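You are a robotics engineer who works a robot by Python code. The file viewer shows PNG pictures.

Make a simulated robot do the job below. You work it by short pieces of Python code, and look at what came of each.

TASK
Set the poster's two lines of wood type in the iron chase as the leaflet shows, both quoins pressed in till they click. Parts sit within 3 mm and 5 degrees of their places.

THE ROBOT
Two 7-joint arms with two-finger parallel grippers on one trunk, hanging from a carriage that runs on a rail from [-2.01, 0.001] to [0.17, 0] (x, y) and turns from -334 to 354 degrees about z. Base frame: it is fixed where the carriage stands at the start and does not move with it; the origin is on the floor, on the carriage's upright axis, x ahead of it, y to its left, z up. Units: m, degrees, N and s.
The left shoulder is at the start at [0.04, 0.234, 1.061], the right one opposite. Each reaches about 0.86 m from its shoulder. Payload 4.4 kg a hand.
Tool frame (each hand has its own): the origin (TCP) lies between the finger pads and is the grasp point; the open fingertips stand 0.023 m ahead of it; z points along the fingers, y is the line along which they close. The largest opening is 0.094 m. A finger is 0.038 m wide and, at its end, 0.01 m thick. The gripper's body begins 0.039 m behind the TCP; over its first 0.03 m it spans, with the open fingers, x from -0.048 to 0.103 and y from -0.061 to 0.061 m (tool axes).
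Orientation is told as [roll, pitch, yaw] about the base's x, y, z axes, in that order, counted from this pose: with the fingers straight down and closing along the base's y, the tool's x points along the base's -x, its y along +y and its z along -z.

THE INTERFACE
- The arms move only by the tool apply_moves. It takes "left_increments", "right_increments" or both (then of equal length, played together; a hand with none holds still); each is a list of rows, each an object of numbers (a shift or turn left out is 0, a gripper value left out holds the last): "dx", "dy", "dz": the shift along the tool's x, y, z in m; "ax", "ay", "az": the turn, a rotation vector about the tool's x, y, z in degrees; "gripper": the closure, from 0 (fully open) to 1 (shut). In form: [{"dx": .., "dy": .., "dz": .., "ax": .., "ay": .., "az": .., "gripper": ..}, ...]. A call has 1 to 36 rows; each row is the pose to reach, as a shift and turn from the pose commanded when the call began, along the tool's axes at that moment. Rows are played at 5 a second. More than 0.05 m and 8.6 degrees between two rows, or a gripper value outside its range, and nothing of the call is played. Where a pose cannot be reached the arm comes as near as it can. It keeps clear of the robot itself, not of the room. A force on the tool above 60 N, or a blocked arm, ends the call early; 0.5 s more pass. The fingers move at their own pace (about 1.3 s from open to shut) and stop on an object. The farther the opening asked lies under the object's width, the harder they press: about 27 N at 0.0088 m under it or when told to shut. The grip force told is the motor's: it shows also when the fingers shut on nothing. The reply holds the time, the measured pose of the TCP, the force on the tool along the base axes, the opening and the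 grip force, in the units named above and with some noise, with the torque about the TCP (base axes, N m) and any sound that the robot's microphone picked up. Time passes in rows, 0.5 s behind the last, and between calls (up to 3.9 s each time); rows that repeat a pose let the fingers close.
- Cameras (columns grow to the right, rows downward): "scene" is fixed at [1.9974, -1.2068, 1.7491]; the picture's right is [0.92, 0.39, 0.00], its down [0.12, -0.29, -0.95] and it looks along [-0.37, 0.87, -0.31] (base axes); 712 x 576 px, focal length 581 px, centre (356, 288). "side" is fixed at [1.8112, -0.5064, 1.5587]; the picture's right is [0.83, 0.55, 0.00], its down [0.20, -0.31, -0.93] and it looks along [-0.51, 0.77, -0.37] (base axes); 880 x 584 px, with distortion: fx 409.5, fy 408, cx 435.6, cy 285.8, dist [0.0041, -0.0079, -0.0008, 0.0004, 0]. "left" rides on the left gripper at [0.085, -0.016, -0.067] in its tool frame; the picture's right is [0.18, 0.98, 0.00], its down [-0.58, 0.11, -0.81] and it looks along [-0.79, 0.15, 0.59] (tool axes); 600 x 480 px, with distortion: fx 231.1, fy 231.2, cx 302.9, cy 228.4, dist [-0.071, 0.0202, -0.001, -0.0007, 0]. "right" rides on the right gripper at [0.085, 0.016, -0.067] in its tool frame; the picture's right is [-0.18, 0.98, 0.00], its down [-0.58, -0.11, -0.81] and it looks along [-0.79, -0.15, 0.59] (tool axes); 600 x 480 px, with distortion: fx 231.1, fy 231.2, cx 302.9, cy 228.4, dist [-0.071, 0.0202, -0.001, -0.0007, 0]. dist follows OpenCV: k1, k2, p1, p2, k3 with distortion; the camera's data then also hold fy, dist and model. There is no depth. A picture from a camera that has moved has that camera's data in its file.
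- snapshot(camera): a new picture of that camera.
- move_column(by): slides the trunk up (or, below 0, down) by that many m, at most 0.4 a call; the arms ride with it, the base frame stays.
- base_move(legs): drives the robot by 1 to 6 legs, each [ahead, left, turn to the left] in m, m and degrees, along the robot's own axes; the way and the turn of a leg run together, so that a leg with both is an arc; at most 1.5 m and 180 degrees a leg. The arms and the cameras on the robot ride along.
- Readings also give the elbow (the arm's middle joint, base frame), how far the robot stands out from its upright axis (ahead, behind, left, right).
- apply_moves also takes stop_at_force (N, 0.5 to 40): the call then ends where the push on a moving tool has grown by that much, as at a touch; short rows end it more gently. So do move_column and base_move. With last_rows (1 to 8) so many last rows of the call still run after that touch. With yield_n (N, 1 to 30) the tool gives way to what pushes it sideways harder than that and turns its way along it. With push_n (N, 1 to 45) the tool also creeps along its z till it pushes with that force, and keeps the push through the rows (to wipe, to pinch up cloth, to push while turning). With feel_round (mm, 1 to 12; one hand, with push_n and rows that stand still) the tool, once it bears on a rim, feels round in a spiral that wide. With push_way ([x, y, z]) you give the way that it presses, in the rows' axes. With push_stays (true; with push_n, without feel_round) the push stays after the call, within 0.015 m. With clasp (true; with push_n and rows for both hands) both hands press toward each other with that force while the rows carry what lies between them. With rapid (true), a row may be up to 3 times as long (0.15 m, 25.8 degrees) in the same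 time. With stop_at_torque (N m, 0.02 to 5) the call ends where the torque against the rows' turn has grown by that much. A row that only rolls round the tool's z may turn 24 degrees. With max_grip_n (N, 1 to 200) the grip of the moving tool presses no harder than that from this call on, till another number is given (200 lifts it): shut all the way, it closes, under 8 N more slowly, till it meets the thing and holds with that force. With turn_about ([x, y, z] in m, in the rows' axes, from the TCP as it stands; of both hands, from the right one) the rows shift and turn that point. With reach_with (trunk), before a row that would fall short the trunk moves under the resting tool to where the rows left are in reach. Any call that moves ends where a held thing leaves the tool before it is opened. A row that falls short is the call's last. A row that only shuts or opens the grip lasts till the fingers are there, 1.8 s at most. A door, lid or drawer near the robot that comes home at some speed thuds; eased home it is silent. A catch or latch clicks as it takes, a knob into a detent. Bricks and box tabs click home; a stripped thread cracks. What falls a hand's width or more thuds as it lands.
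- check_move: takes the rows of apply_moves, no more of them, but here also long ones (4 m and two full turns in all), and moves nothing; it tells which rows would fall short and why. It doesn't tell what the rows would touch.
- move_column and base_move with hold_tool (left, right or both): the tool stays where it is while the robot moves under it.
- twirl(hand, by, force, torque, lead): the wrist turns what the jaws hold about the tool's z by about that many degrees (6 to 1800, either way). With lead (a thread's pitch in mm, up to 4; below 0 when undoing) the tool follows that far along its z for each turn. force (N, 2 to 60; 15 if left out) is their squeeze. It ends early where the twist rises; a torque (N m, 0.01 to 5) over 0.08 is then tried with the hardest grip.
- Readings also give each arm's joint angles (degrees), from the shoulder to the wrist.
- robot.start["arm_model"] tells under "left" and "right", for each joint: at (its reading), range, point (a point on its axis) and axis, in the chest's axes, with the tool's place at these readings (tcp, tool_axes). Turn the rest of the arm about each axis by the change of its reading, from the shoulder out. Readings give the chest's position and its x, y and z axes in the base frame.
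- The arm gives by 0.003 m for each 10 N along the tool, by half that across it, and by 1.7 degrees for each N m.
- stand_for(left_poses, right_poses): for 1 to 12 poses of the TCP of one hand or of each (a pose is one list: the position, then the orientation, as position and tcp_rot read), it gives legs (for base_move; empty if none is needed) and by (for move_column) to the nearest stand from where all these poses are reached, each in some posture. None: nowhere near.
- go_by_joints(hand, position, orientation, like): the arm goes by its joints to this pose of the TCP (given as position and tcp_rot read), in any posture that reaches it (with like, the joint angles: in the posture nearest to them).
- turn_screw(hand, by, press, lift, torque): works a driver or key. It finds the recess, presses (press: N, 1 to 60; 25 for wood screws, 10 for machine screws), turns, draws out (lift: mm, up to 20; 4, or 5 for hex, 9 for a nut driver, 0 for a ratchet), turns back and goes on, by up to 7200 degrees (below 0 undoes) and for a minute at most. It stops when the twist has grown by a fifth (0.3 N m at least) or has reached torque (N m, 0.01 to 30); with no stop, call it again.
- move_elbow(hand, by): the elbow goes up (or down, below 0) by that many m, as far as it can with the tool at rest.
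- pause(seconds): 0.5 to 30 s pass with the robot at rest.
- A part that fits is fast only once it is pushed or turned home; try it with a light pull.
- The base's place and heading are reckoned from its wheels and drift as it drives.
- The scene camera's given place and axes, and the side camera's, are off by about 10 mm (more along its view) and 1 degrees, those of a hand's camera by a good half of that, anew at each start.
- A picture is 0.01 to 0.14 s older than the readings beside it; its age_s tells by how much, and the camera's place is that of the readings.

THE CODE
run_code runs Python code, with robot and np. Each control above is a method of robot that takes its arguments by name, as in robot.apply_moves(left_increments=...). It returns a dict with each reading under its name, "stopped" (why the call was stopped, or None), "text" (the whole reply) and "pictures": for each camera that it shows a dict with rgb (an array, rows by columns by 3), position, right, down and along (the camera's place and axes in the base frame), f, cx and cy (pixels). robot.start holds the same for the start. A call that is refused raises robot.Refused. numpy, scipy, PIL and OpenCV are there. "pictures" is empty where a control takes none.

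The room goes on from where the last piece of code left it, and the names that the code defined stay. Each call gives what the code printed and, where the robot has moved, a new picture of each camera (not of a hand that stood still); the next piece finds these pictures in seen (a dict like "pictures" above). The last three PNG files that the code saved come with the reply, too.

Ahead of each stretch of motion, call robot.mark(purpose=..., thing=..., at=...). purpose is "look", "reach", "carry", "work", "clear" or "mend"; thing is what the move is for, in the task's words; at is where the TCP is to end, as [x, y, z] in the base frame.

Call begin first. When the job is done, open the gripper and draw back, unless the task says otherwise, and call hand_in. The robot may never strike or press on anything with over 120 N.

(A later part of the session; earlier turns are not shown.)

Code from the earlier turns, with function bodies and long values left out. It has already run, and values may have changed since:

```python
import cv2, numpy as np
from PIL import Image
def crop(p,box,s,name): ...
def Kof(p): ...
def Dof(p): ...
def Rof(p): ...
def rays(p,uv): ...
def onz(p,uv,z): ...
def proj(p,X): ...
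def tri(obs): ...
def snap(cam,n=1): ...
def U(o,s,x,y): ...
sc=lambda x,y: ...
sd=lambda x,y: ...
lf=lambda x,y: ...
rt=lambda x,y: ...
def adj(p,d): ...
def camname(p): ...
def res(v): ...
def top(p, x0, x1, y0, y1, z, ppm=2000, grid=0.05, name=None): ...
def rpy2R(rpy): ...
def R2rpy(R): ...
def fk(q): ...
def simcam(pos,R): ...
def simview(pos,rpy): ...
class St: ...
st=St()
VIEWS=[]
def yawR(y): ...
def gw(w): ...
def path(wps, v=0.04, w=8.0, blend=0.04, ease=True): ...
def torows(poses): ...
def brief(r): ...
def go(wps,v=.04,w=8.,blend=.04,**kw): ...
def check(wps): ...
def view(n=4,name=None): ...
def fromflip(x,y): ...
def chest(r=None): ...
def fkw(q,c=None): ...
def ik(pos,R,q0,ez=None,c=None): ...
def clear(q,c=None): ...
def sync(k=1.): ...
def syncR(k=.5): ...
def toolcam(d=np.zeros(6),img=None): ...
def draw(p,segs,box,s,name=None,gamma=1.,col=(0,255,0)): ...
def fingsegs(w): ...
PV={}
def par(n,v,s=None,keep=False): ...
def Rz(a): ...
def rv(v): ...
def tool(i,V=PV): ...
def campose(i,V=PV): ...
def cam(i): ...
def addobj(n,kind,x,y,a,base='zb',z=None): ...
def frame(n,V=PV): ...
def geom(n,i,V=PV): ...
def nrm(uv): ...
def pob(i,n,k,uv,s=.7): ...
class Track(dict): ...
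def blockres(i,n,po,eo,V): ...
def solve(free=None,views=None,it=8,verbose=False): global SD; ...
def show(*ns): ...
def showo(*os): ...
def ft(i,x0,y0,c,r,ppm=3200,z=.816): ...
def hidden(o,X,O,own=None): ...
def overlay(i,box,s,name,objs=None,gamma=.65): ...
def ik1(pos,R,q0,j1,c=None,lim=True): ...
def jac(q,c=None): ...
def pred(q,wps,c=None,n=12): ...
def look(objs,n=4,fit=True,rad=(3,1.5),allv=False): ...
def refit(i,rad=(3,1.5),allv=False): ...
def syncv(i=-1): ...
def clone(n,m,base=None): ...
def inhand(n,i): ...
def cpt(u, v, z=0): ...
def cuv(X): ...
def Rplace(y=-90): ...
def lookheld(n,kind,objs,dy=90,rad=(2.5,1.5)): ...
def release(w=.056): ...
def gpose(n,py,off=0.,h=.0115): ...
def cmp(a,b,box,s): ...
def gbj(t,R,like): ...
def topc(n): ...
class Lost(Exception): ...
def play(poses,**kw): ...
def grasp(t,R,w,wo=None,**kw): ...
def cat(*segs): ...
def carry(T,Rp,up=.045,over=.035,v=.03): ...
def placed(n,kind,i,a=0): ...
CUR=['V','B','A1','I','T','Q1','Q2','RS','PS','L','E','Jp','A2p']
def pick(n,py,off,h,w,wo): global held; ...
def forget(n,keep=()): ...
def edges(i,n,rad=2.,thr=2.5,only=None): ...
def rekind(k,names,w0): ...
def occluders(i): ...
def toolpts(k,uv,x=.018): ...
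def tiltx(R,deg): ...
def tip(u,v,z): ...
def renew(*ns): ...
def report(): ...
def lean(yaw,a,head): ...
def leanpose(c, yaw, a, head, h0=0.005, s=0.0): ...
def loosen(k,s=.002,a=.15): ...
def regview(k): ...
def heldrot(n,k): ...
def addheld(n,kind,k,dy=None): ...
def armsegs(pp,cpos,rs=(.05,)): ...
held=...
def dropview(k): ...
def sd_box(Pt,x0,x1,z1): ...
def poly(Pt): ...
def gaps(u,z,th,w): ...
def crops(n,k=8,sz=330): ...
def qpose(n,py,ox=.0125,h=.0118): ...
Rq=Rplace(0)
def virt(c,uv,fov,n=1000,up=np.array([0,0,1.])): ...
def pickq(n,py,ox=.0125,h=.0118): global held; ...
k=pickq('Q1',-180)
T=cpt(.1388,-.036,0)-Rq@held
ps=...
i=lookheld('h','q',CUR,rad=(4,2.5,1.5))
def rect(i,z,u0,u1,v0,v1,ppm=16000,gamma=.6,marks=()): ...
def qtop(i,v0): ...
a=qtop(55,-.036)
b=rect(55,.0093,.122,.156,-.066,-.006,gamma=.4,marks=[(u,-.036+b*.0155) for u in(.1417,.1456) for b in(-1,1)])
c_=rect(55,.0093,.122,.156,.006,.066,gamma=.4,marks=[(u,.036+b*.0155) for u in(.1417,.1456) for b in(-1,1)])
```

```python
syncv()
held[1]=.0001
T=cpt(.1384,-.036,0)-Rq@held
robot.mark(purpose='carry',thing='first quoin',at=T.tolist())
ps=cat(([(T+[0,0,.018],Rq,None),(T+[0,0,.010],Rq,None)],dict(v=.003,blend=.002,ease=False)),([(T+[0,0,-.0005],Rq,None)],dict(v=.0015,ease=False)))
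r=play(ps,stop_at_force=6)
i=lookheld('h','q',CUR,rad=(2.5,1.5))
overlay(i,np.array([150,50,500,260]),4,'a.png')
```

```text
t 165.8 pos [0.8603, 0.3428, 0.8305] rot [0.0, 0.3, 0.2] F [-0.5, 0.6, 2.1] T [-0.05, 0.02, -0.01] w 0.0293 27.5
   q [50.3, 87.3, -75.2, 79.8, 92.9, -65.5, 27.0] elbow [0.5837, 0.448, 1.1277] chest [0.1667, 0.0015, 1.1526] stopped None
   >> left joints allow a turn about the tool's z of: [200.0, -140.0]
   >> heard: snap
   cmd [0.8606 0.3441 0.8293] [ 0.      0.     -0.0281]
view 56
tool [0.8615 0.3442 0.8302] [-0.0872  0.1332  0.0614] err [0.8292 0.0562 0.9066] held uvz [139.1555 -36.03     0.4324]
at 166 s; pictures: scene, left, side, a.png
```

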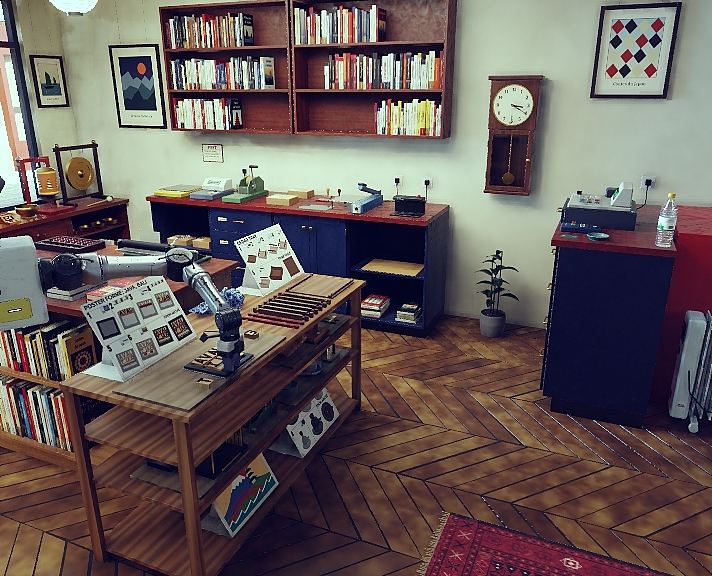

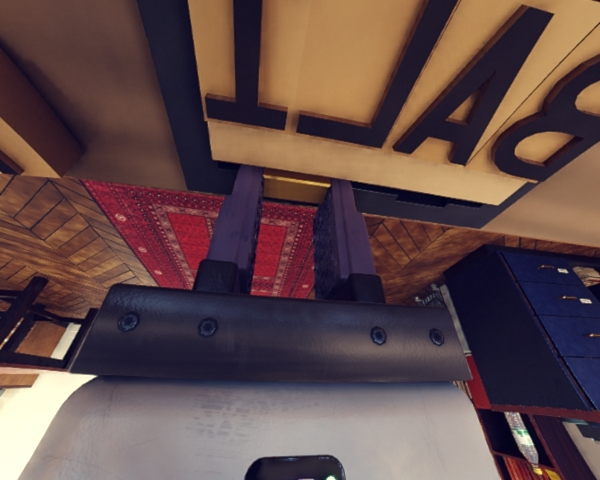

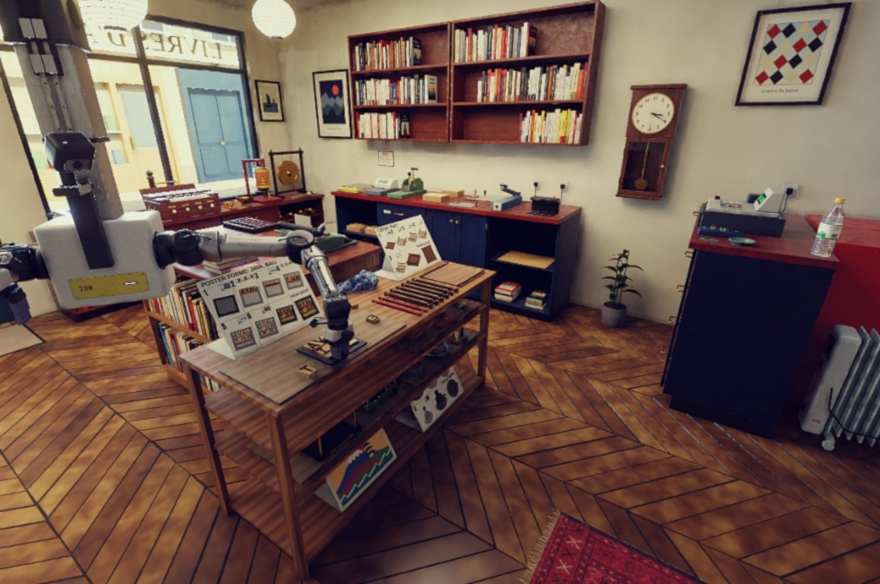

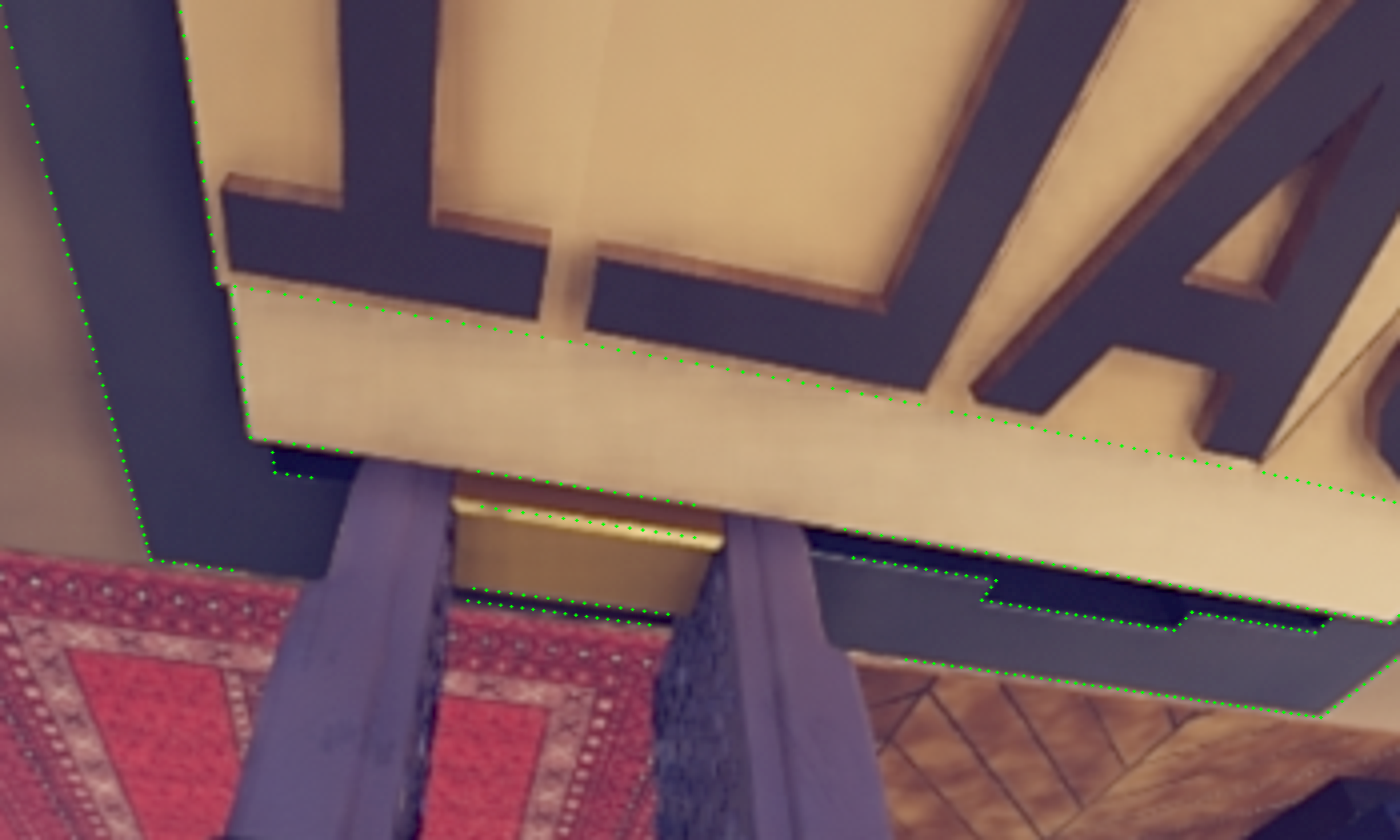

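```python
robot.mark(purpose='work',thing='first quoin',at=T.tolist())
r=play([(st.p-[0,0,d],st.R,st.g) for d in (.001,.002,.003,.003)],stop_at_force=14)
```

```text
t 166.8 pos [0.8604, 0.3428, 0.8305] rot [0.0, 0.3, 0.2] F [-1.3, -0.4, 7.0] T [0.0, 0.05, -0.01] w 0.0293 26.8
   q [50.3, 87.3, -75.2, 79.9, 92.9, -65.5, 27.0] elbow [0.5837, 0.448, 1.1277] chest [0.1671, 0.0017, 1.1526] stopped None
   >> left joints allow a turn about the tool's z of: [200.0, -140.0]
   cmd [0.8606 0.3441 0.8263] [ 0.      0.     -0.0281]
at 167 s; pictures: scene, side
```

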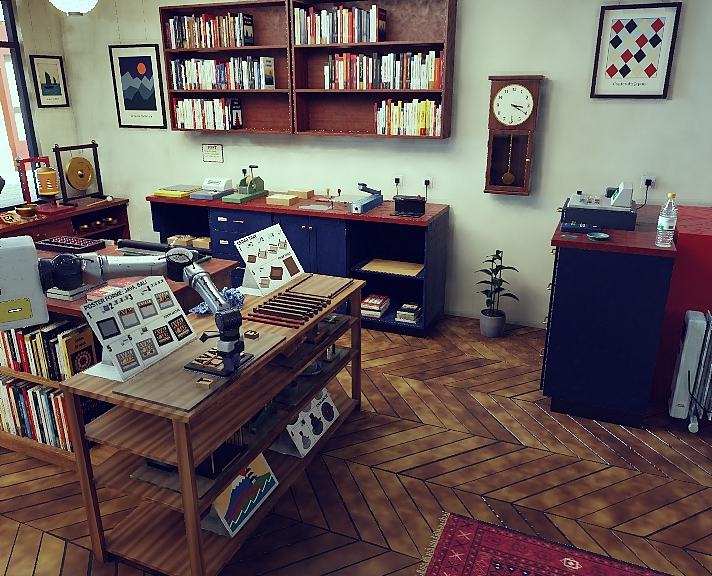

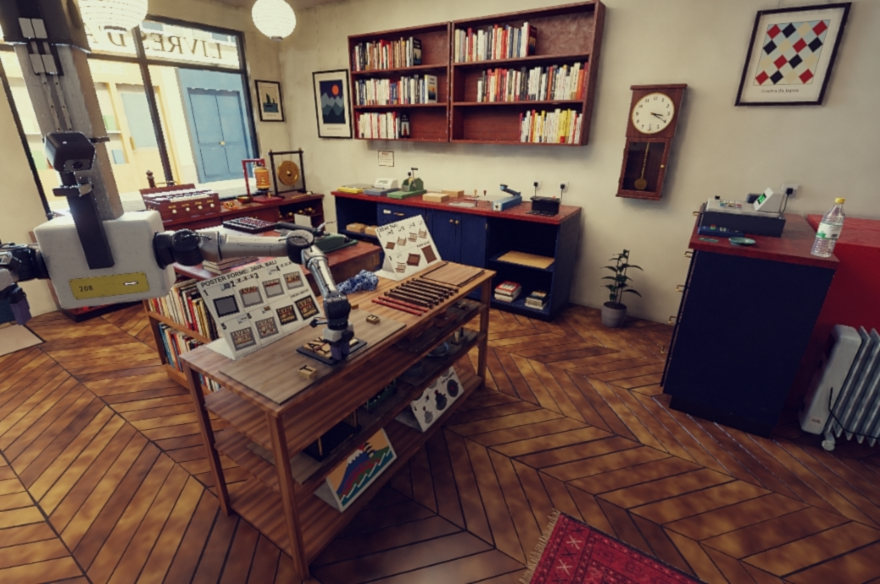

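```python
r=play([(st.p+[0,0,d],st.R,st.g) for d in (.002,.004,.0056,.0056,.0056)])
i=lookheld('h','q',CUR,rad=(2.5,1.5))
```

```text
t 167.9 pos [0.8603, 0.3428, 0.8305] rot [0.0, 0.2, 0.2] F [4.7, 2.6, -6.0] T [-0.08, -0.06, 0.0] w 0.0293 26.5
   q [50.2, 87.4, -75.2, 79.9, 92.9, -65.4, 27.0] elbow [0.5834, 0.4482, 1.1243] chest [0.1654, 0.002, 1.1517] stopped None
   >> left_mean force: [4.48, 1.98, -5.66]
   >> left joints allow a turn about the tool's z of: [200.0, -140.0]
   cmd [0.8606 0.3441 0.8319] [ 0.      0.     -0.0281]
view 57
tool [0.8614 0.3442 0.8302] [-0.0725  0.0736  0.0408] err [ 0.7878  0.0527 -1.7192] held uvz [139.1552 -36.0288   0.3911]
at 168 s; pictures: scene, side
```

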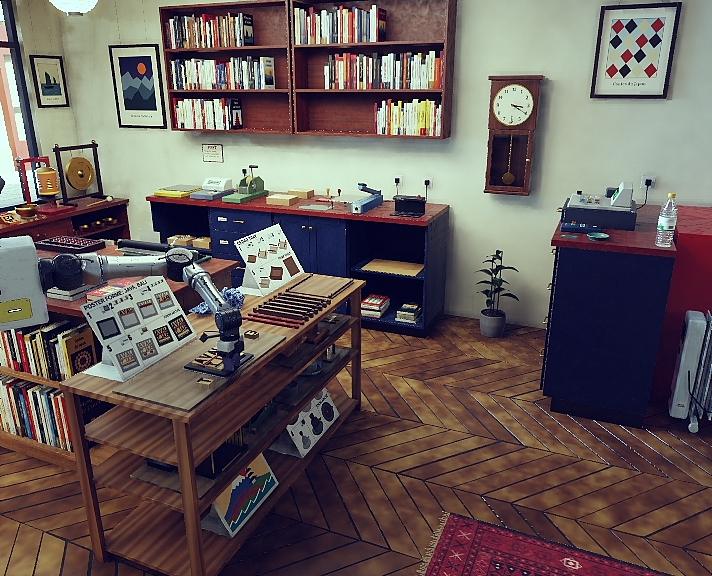

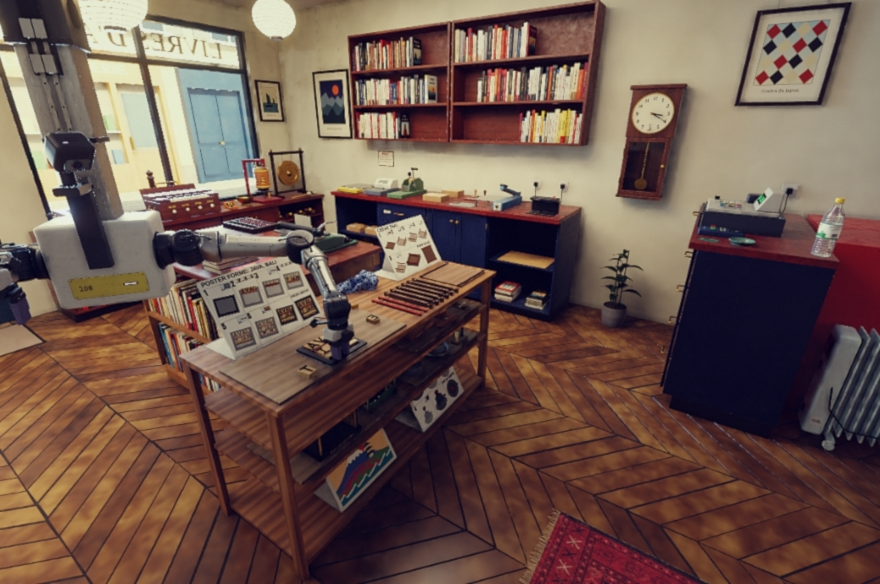

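```python
ps_=snap('scene',6);pd_=snap('side',6)
a=top(ps_,.33,.8,.5,1.1,.79,ppm=1400);b=top(pd_,.33,.8,.5,1.1,.79,ppm=1400)
Image.fromarray((255*(np.hstack([a,b])/255.)**.7).astype(np.uint8)).save('a.png')
c=cam(10);Image.fromarray(top(c,.33,.8,.5,1.1,.79,ppm=1400)).save('b.png')
```

```text
at 168 s; pictures: a.png, b.png
```

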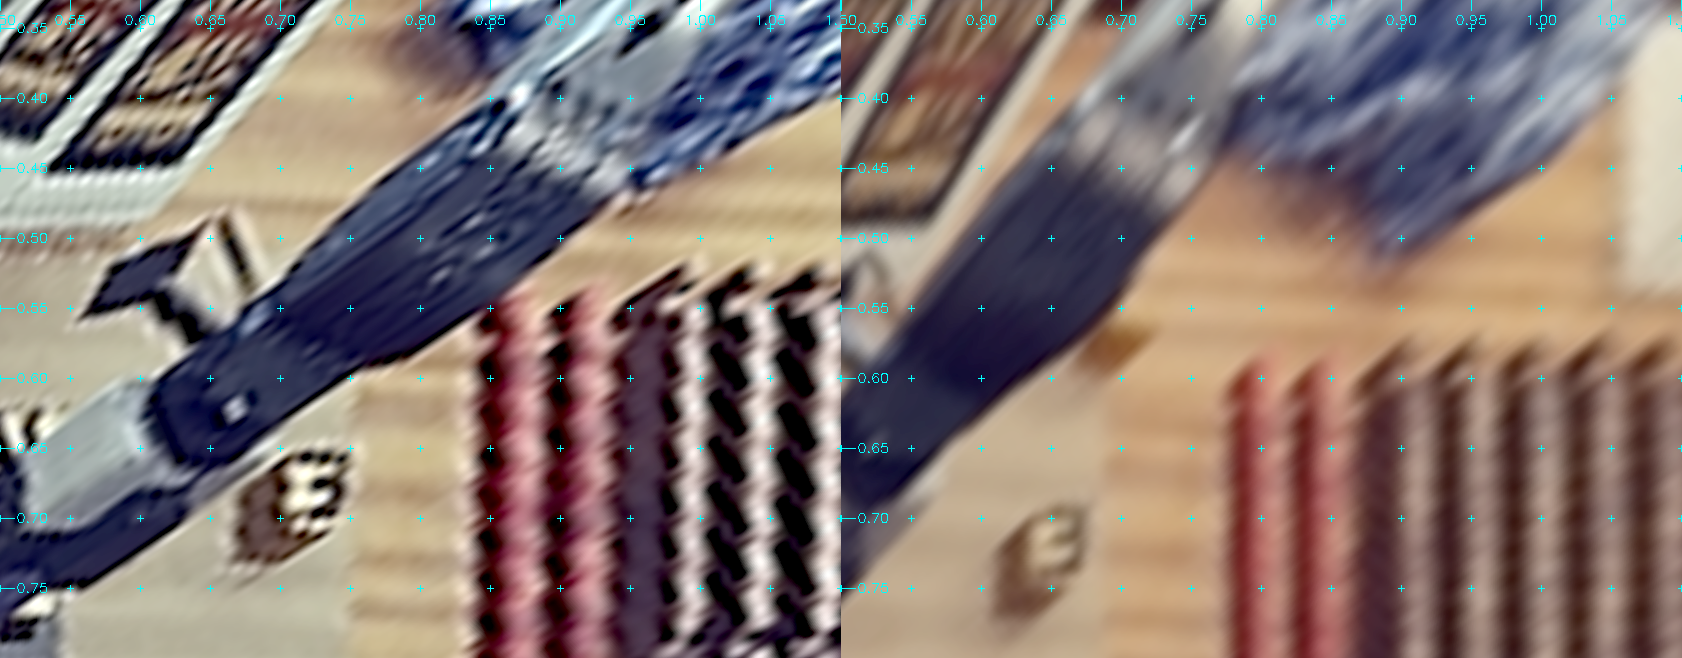

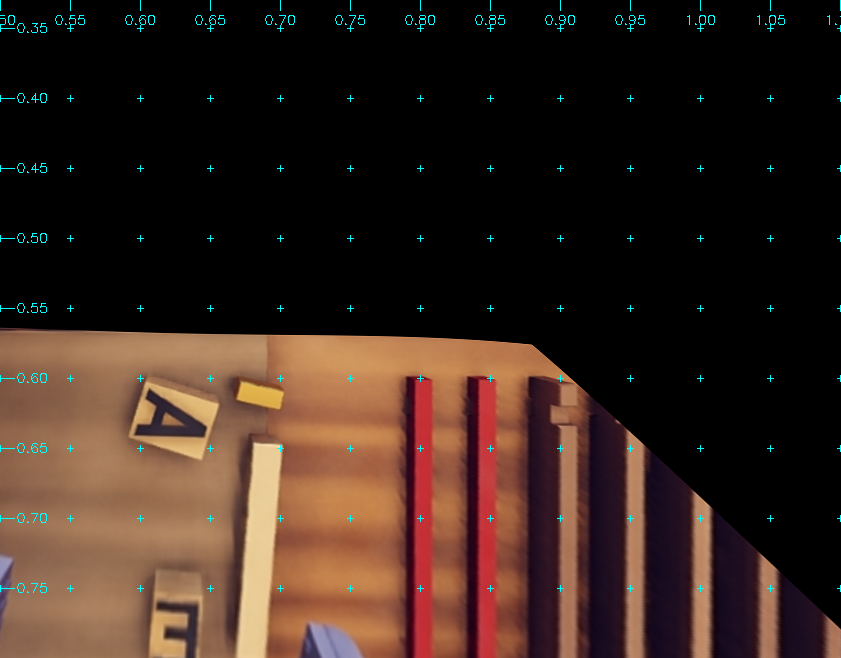

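```python
robot.mark(purpose='clear',thing='first quoin',at=(st.p+[0,0,.04]).tolist())
p0=st.p+[.0007,0,-.0016]
r=play([(p0,st.R,gw(.042))])
placed('Q1p','q',57);CUR.append('Q1p')
i=look(CUR);showo('Q1p');print(cuv(tool(i)[0])*1000, r['left_gripper_width'])
```

```text
t 168.7 pos [0.8601, 0.3427, 0.8304] rot [0.0, 0.2, 0.1] F [0.5, 0.0, -0.1] T [0.0, 0.05, 0.01] w 0.0421 0.0
   q [50.2, 87.3, -75.1, 79.9, 92.9, -65.4, 27.0] elbow [0.5834, 0.4482, 1.1243] chest [0.1651, 0.002, 1.1518] stopped None
   >> left joints allow a turn about the tool's z of: [200.0, -140.0]
   cmd [0.8613 0.3441 0.8303] [ 0.      0.     -0.0281]
view 58
tool [0.8613 0.3441 0.8301] [-0.0708  0.1245  0.0069] camderived [0.8608 0.3445 0.83  ] read [0.8601 0.3427 0.8304] cmd [0.8613 0.3441 0.8303]
Q1p.x=848.9(0.1) Q1p.y=344.2(0.1) Q1p.a=0.5(0.5)
[151.6488 -36.1524  34.6428] 0.0421
at 169 s; pictures: scene, left, side
```

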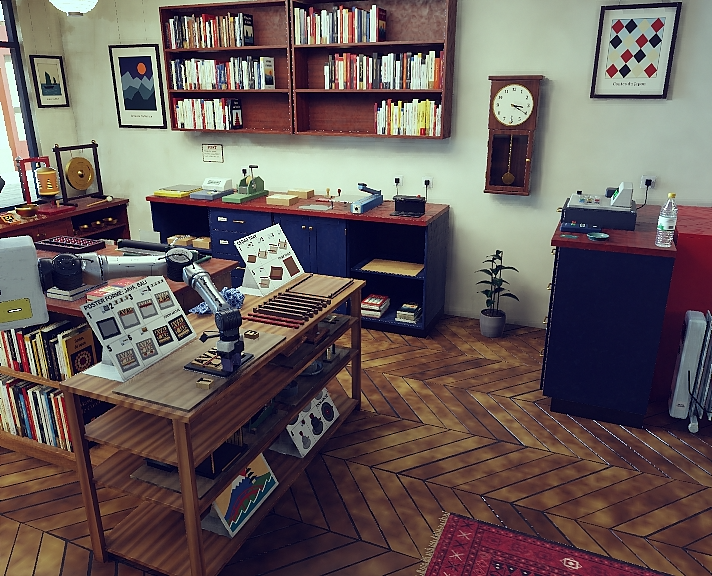

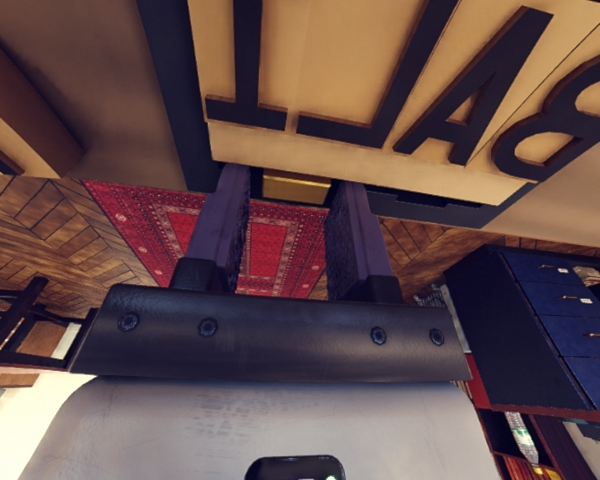

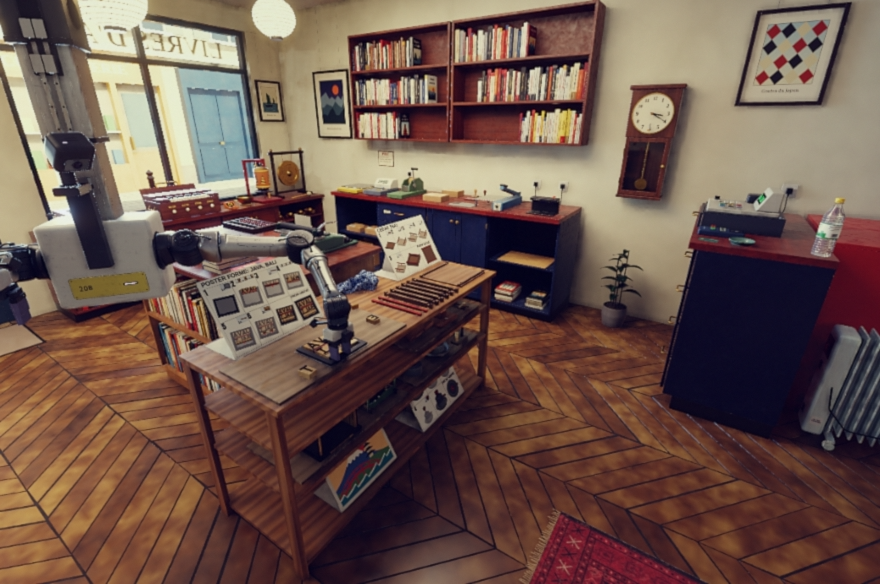

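```python
syncv()
t2,R2=qpose('Q2',0)
print(pred(st.last['left_joint angles'],[(st.p+[0,0,.045],st.R),(t2+[0,0,.05],R2),(t2,R2)]))
st.thing='second quoin'
robot.mark(purpose='reach',thing='second quoin',at=t2.tolist())
ps=cat(([(st.p+[.0015,0,.012],None,None)],dict(v=.008)),([(st.p+[.001,0,.045],None,None),(t2+[0,0,.05],R2,None),(t2+[0,0,.017],None,None)],dict(v=.035,blend=.02)))
r=play(ps)
i=look(CUR,fit=False);loosen(i);refit(i,(6,4,2.5,1.5))
showo('Q2')
overlay(i,np.array([0,0,600,400]),2.2,'a.png')
```

```text
(array([  68. ,  118.5, -121.5,   71.7,  123.6,  -47.9,  -40. ]), array([0.1022, 0.123 , 0.1478]))
t 172.8 pos [0.6165, 0.6773, 0.8487] rot [0.6, 0.0, -11.8] F [0.1, -0.2, -1.0] T [0.0, 0.07, -0.01] w 0.0421 0.0
   q [69.4, 121.7, -117.7, 74.0, 117.9, -51.1, -36.9] elbow [0.3897, 0.5355, 1.1997] chest [0.1658, -0.0006, 1.1537] stopped None
   >> left joints allow a turn about the tool's z of: [140.0, -230.0]
   cmd [0.618  0.6784 0.8444] [  0.      0.    -11.996]
view 59
tool [0.6165 0.6778 0.8466] [  0.423   -0.0309 -11.8578] camderived [0.6176 0.6765 0.8473] read [0.6165 0.6773 0.8487] cmd [0.618  0.6784 0.8444]
Q2.x=605.8(0.2) Q2.y=681.0(0.2) Q2.a=-12.1(0.2)
at 173 s; pictures: scene, left, side, a.png
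```

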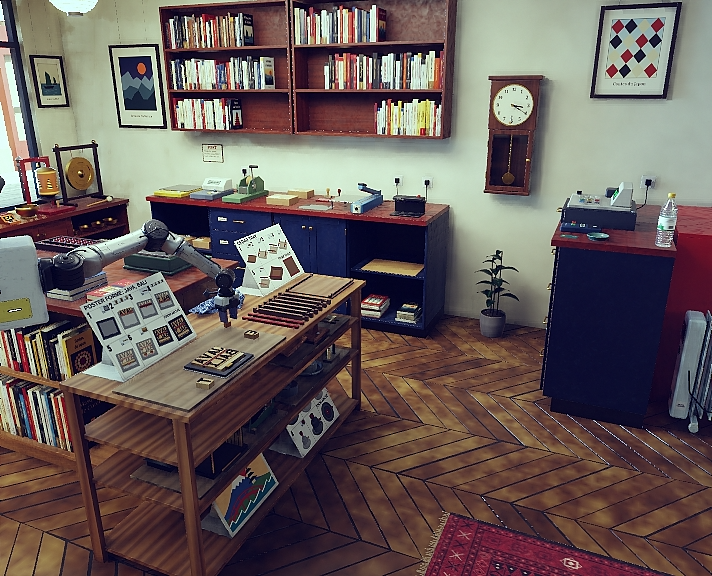

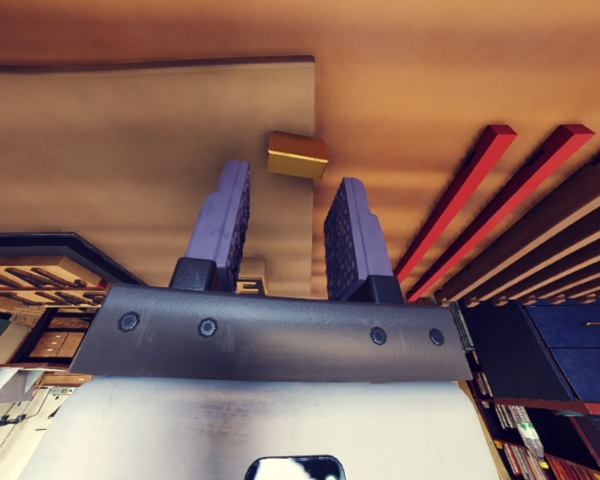

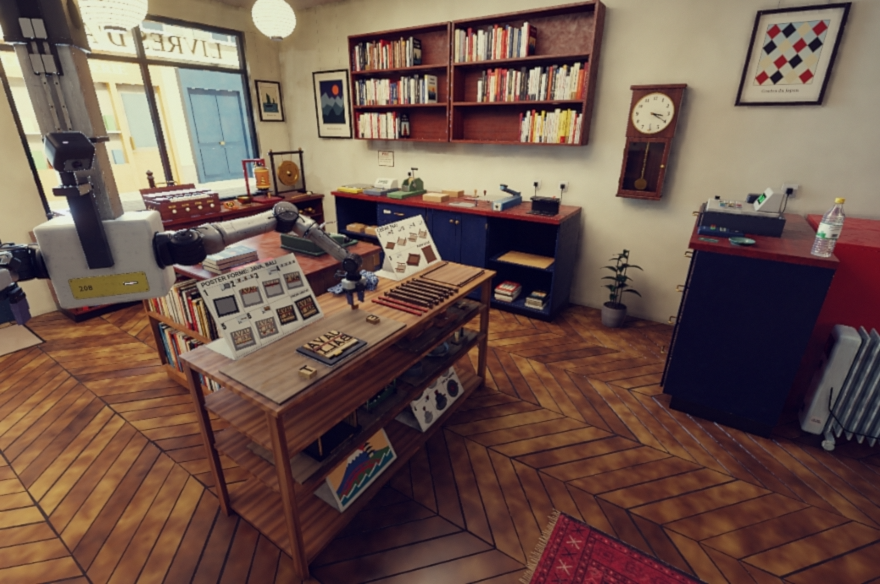

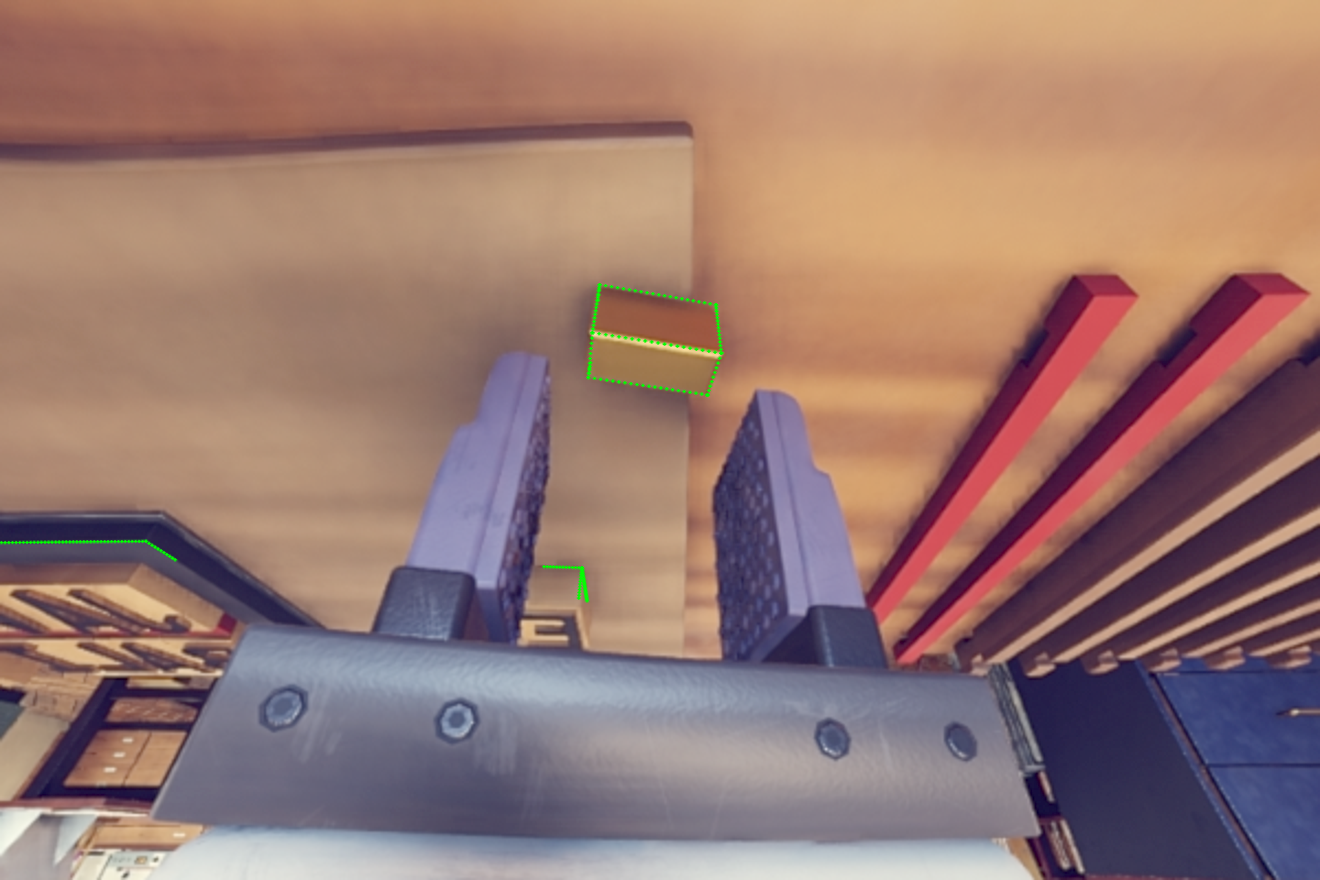

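```python
k=pickq('Q2',0)
Hm=Rq.T@Rz(PV['ca'])
a=overlay(k,np.array([220,120,380,230]),6,None);b=overlay(54,np.array([220,120,380,230]),6,None)
Image.fromarray(np.vstack([a,b])).save('a.png')
```

```text
t 174.6 pos [0.6173, 0.6775, 0.827] rot [0.0, 0.1, -12.1] F [0.7, 0.4, -0.1] T [-0.03, 0.01, 0.01] w 0.0292 27.1
   q [72.4, 119.8, -121.7, 71.5, 118.9, -50.4, -38.4] elbow [0.3933, 0.5421, 1.1844] chest [0.1659, -0.0007, 1.1537] stopped None
   >> left joints allow a turn about the tool's z of: [140.0, -230.0]
   cmd [0.618  0.6784 0.8274] [  0.       0.     -12.0746]
view 60
tool [0.6198 0.6782 0.8252] [ -0.1245   0.092  -12.1275] camderived [0.6198 0.6782 0.8275] read [0.6173 0.6775 0.827 ] cmd [0.618  0.6784 0.8274]
Q2.x=605.8(0.2) Q2.y=681.0(0.2) Q2.a=-12.1(0.2)
Q2g.x=605.1(1.1) Q2g.y=681.0(1.0) Q2g.a=-12.5(0.5)
in hand [ 0.015  -0.0002  0.0327] -0.3348008945249976
at 175 s; pictures: scene, left, side, a.png
```

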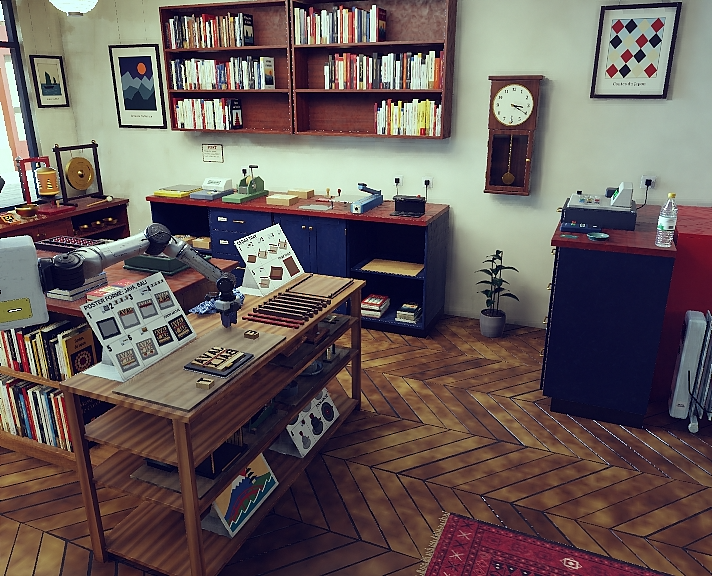

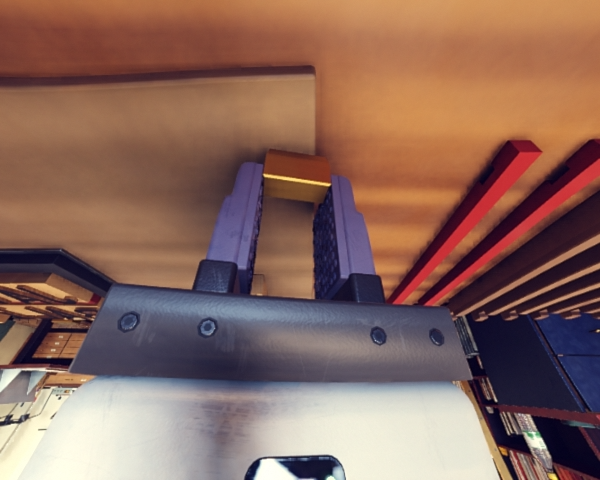

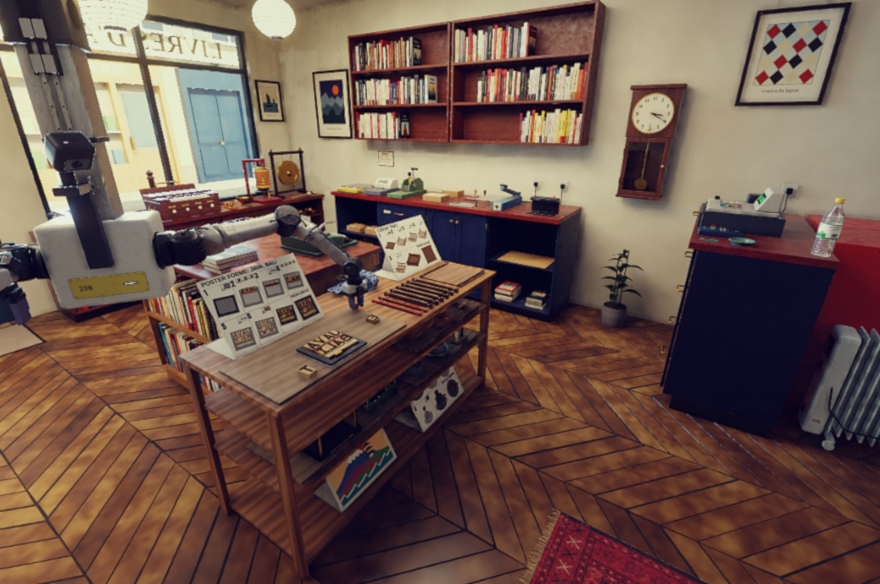

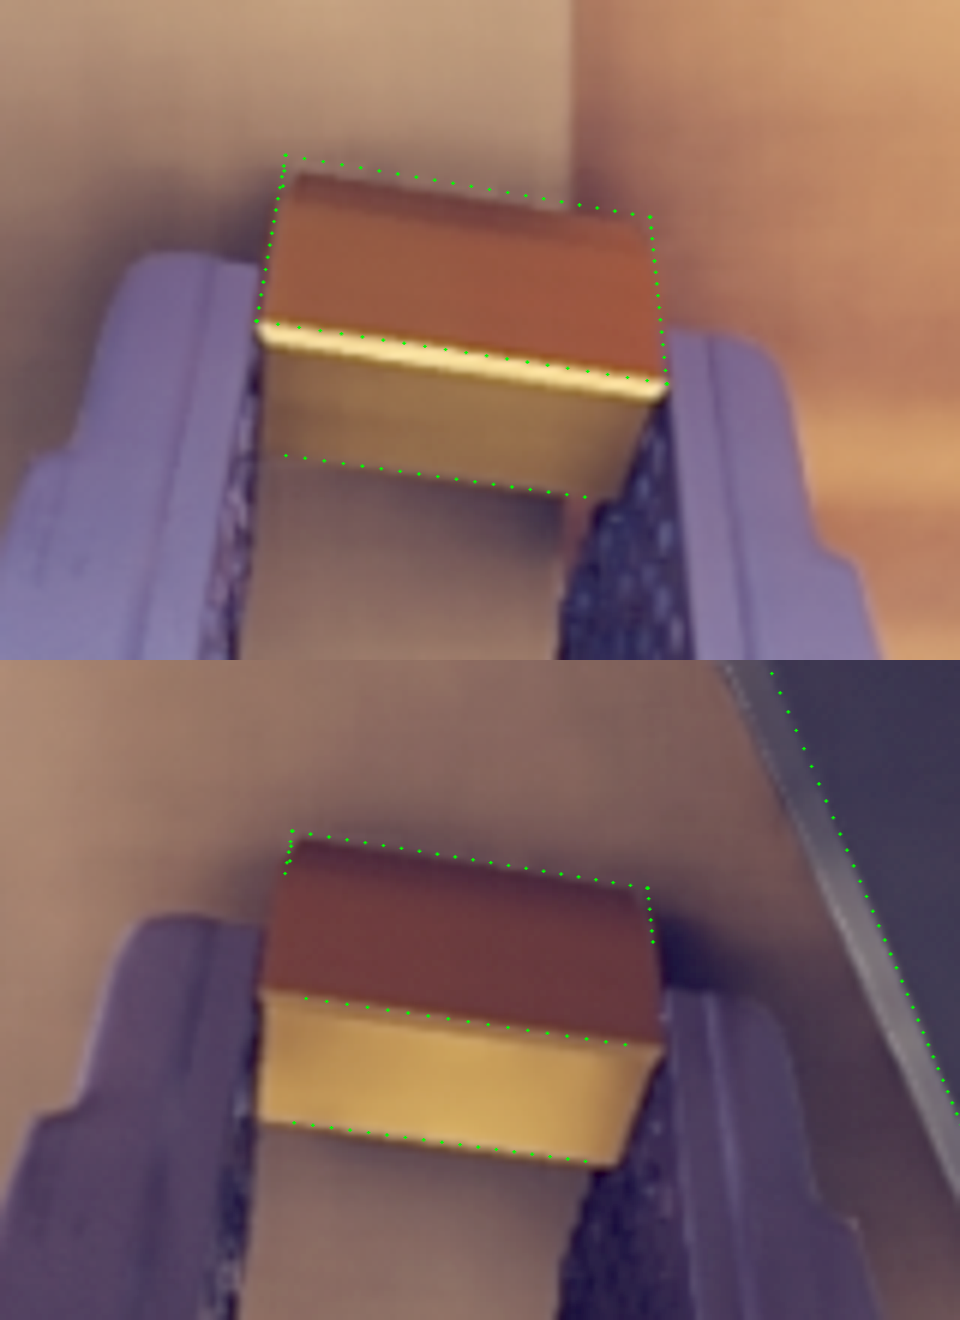

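```python
held=np.array([.0134,.0001,.0342])
st.p=np.array([.6186,.6782,.8268])
T=cpt(.139,.036,0)-Rq@held
print(pred(st.last['left_joint angles'],[(st.p+[0,0,.055],st.R),(T+[0,0,.05],Rq),(T,Rq)]))
robot.mark(purpose='carry',thing='second quoin',at=T.tolist())
ps=cat(([(st.p+[0,0,.006],None,None)],dict(v=.006)),([(st.p+[0,0,.02],None,None)],dict(v=.015)),([(st.p+[0,0,.055],None,None),(T+[0,0,.052],Rq,None),(T+[0,0,.023],None,None)],dict(v=.03,blend=.02)))
r=play(ps)
i=lookheld('h','q',CUR,rad=(4,2.5,1.5))
overlay(i,np.array([0,0,600,300]),2.4,'a.png')
a=draw(cam(i),[],np.array([250,135,350,215]),9,None,.7);b=draw(cam(55),[],np.array([250,135,350,215]),9,None,.7)
Image.fromarray(np.hstack([a,b])).save('b.png')
```

```text
(array([ 52.5,  89.8, -81.7,  71.3, 100. , -62.4,  14.2]), array([0.1061, 0.1166, 0.1484]))
t 178.4 pos [0.8615, 0.4155, 0.8535] rot [0.2, -0.1, -0.2] F [0.7, 0.8, -1.4] T [-0.02, -0.02, -0.01] w 0.0292 27.1
   q [52.6, 91.8, -78.5, 73.9, 98.5, -65.4, 15.4] elbow [0.5639, 0.4638, 1.1462] chest [0.1658, -0.0006, 1.1537] stopped None
   >> left joints allow a turn about the tool's z of: [180.0, -150.0]
   cmd [0.8621 0.4161 0.8526] [ 0.      0.     -0.0281]
view 61
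tool [0.8618 0.4158 0.8531] [ 0.3685 -0.1368 -0.2007] err [-0.2417 -0.2989  0.503 ] held uvz [138.8422  36.04    23.442 ]
at 178 s; pictures: scene, left, side, a.png, b.png
```

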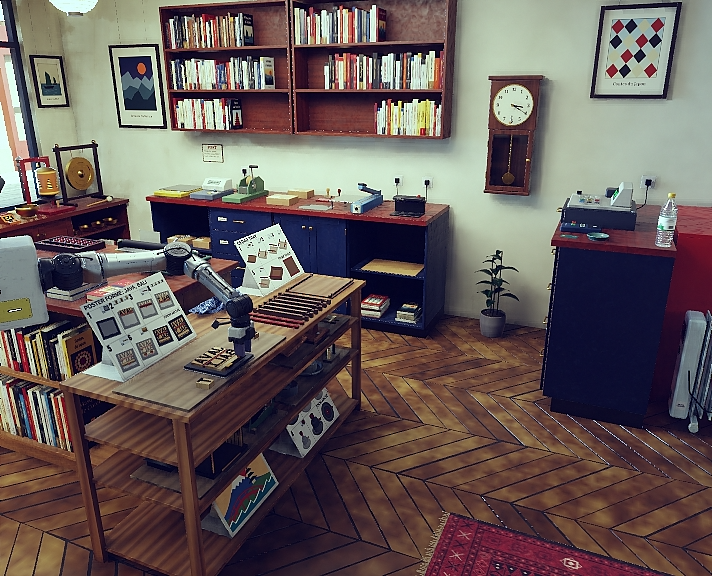

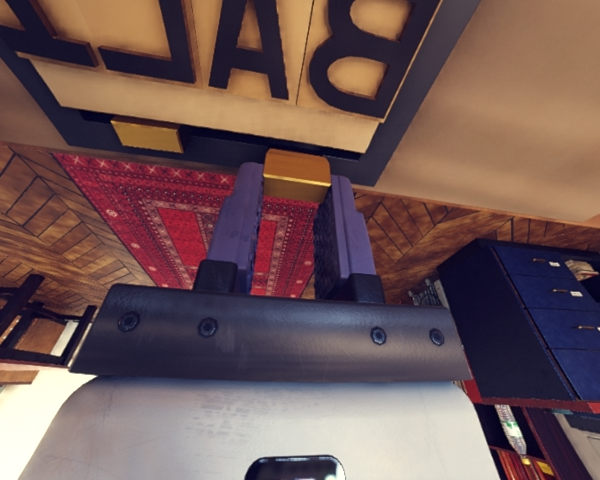

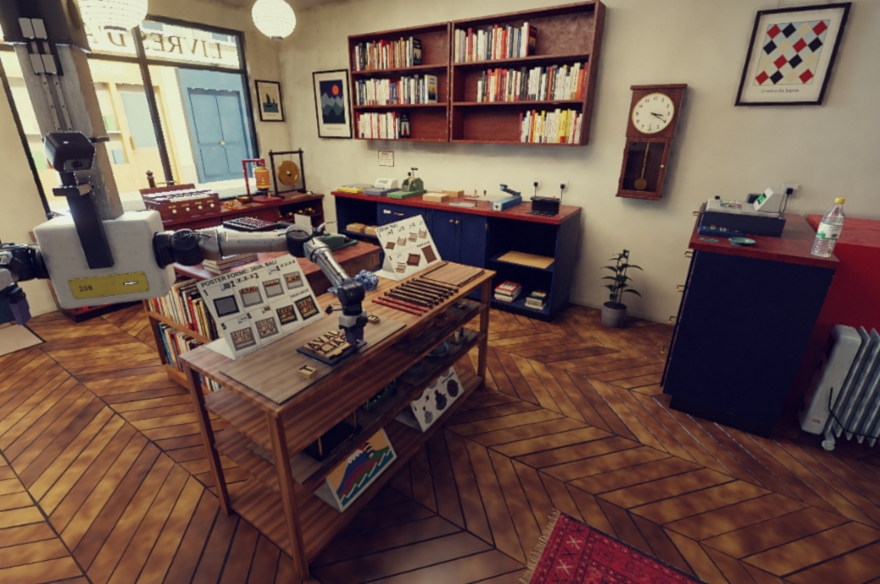

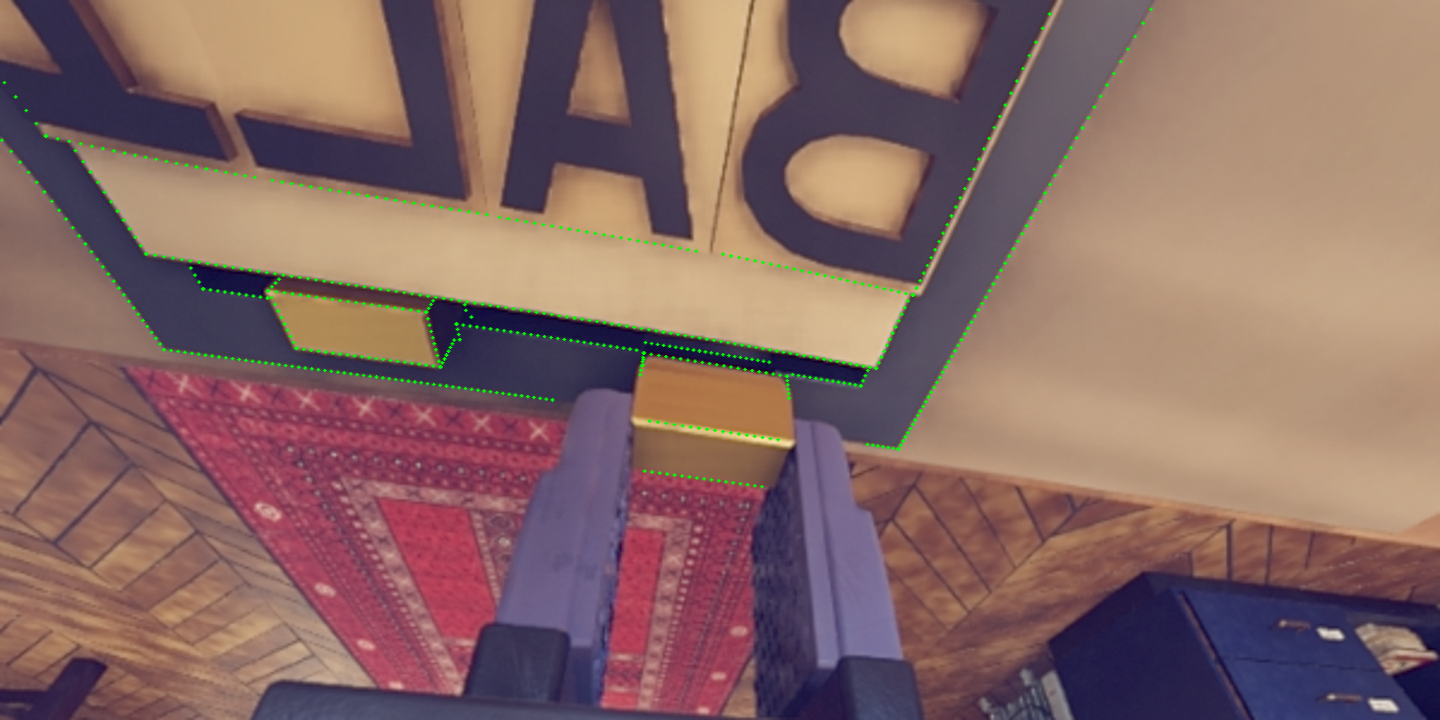

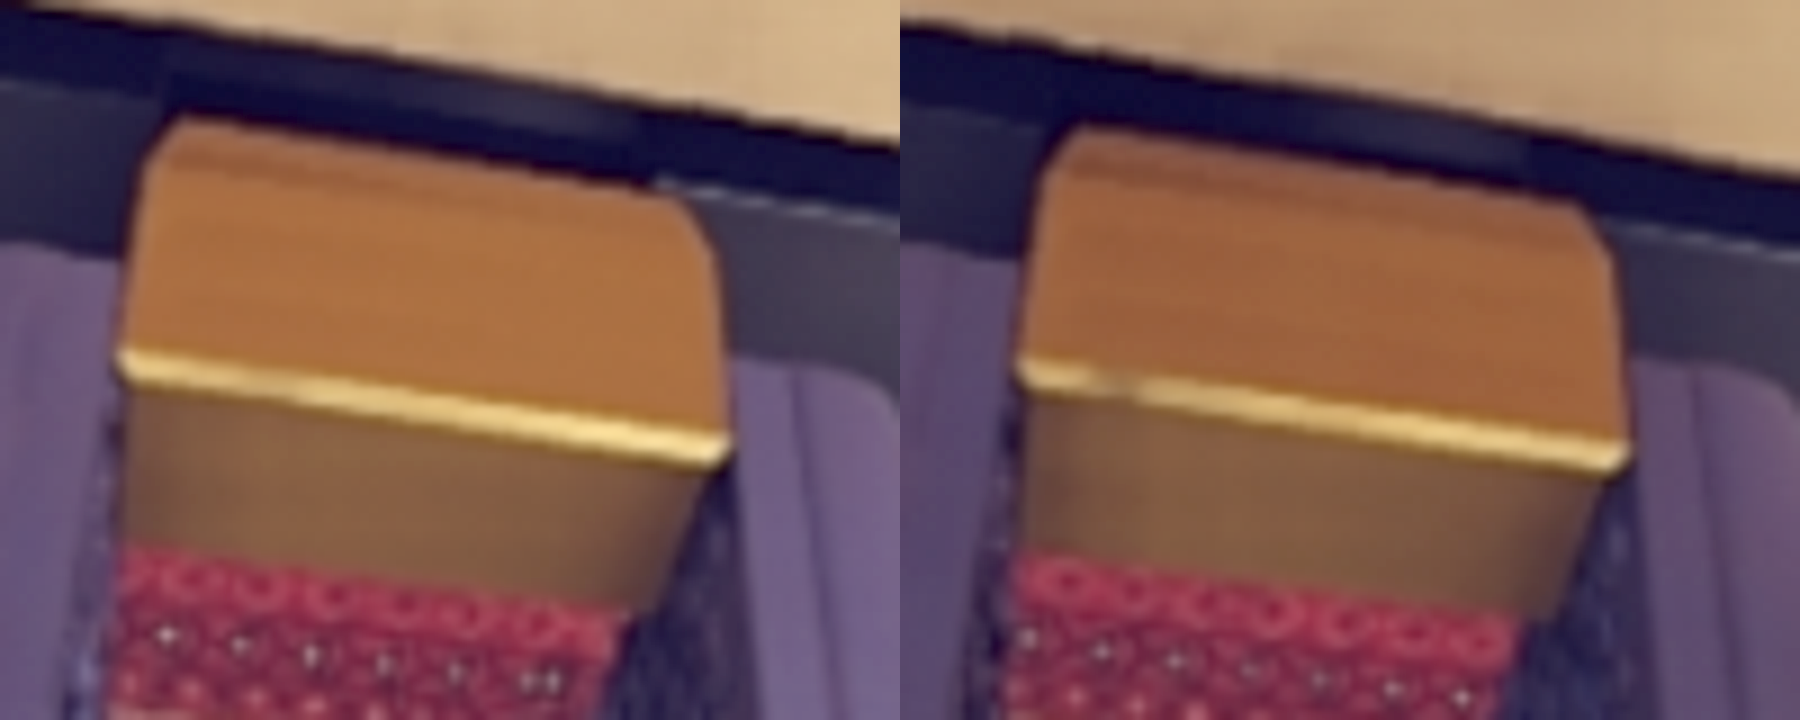

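```python
syncv()
held=np.array([.0132,.0001,.0343])
T=cpt(.1387,.036,0)-Rq@held
robot.mark(purpose='work',thing='second quoin',at=T.tolist())
ps=cat(([(T+[0,0,.019],Rq,None),(T+[0,0,.010],Rq,None)],dict(v=.0033,blend=.002,ease=False)),([(T+[0,0,-.003],Rq,None)],dict(v=.0015,ease=False)))
r=play(ps,stop_at_force=10)
i=lookheld('h','q',CUR,rad=(2.5,1.5))
overlay(i,np.array([50,50,450,260]),3.5,'a.png')
```

```text
t 182.0 pos [0.861, 0.4153, 0.8306] rot [-0.4, 0.2, 0.2] F [-0.2, -0.2, -0.3] T [0.05, 0.02, -0.04] w 0.0292 26.8
   q [50.8, 90.0, -79.7, 71.7, 100.4, -62.8, 14.4] elbow [0.5717, 0.459, 1.1364] chest [0.1659, -0.0006, 1.1536] stopped stopped in row 14 (left hand): the force on the tool changed by as much as was asked; the commanded pose now lies on the row's line, as far along as the tool got
   >> left joints allow a turn about the tool's z of: [180.0, -150.0]
   >> heard: snap
   >> stopped in row 14 (left hand): the force on the tool changed by as much as was asked; the commanded pose now lies on the row's line, as far along as the tool got
   cmd [0.861  0.4153 0.8306] [ 0.      0.     -0.0281]
view 62
tool [0.8601 0.4165 0.8305] [-0.4942 -0.3736  0.3056] err [-0.9074  1.156  -0.1093] held uvz [137.4403  36.0829   0.6142]
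at 182 s; pictures: scene, left, side, a.png
```

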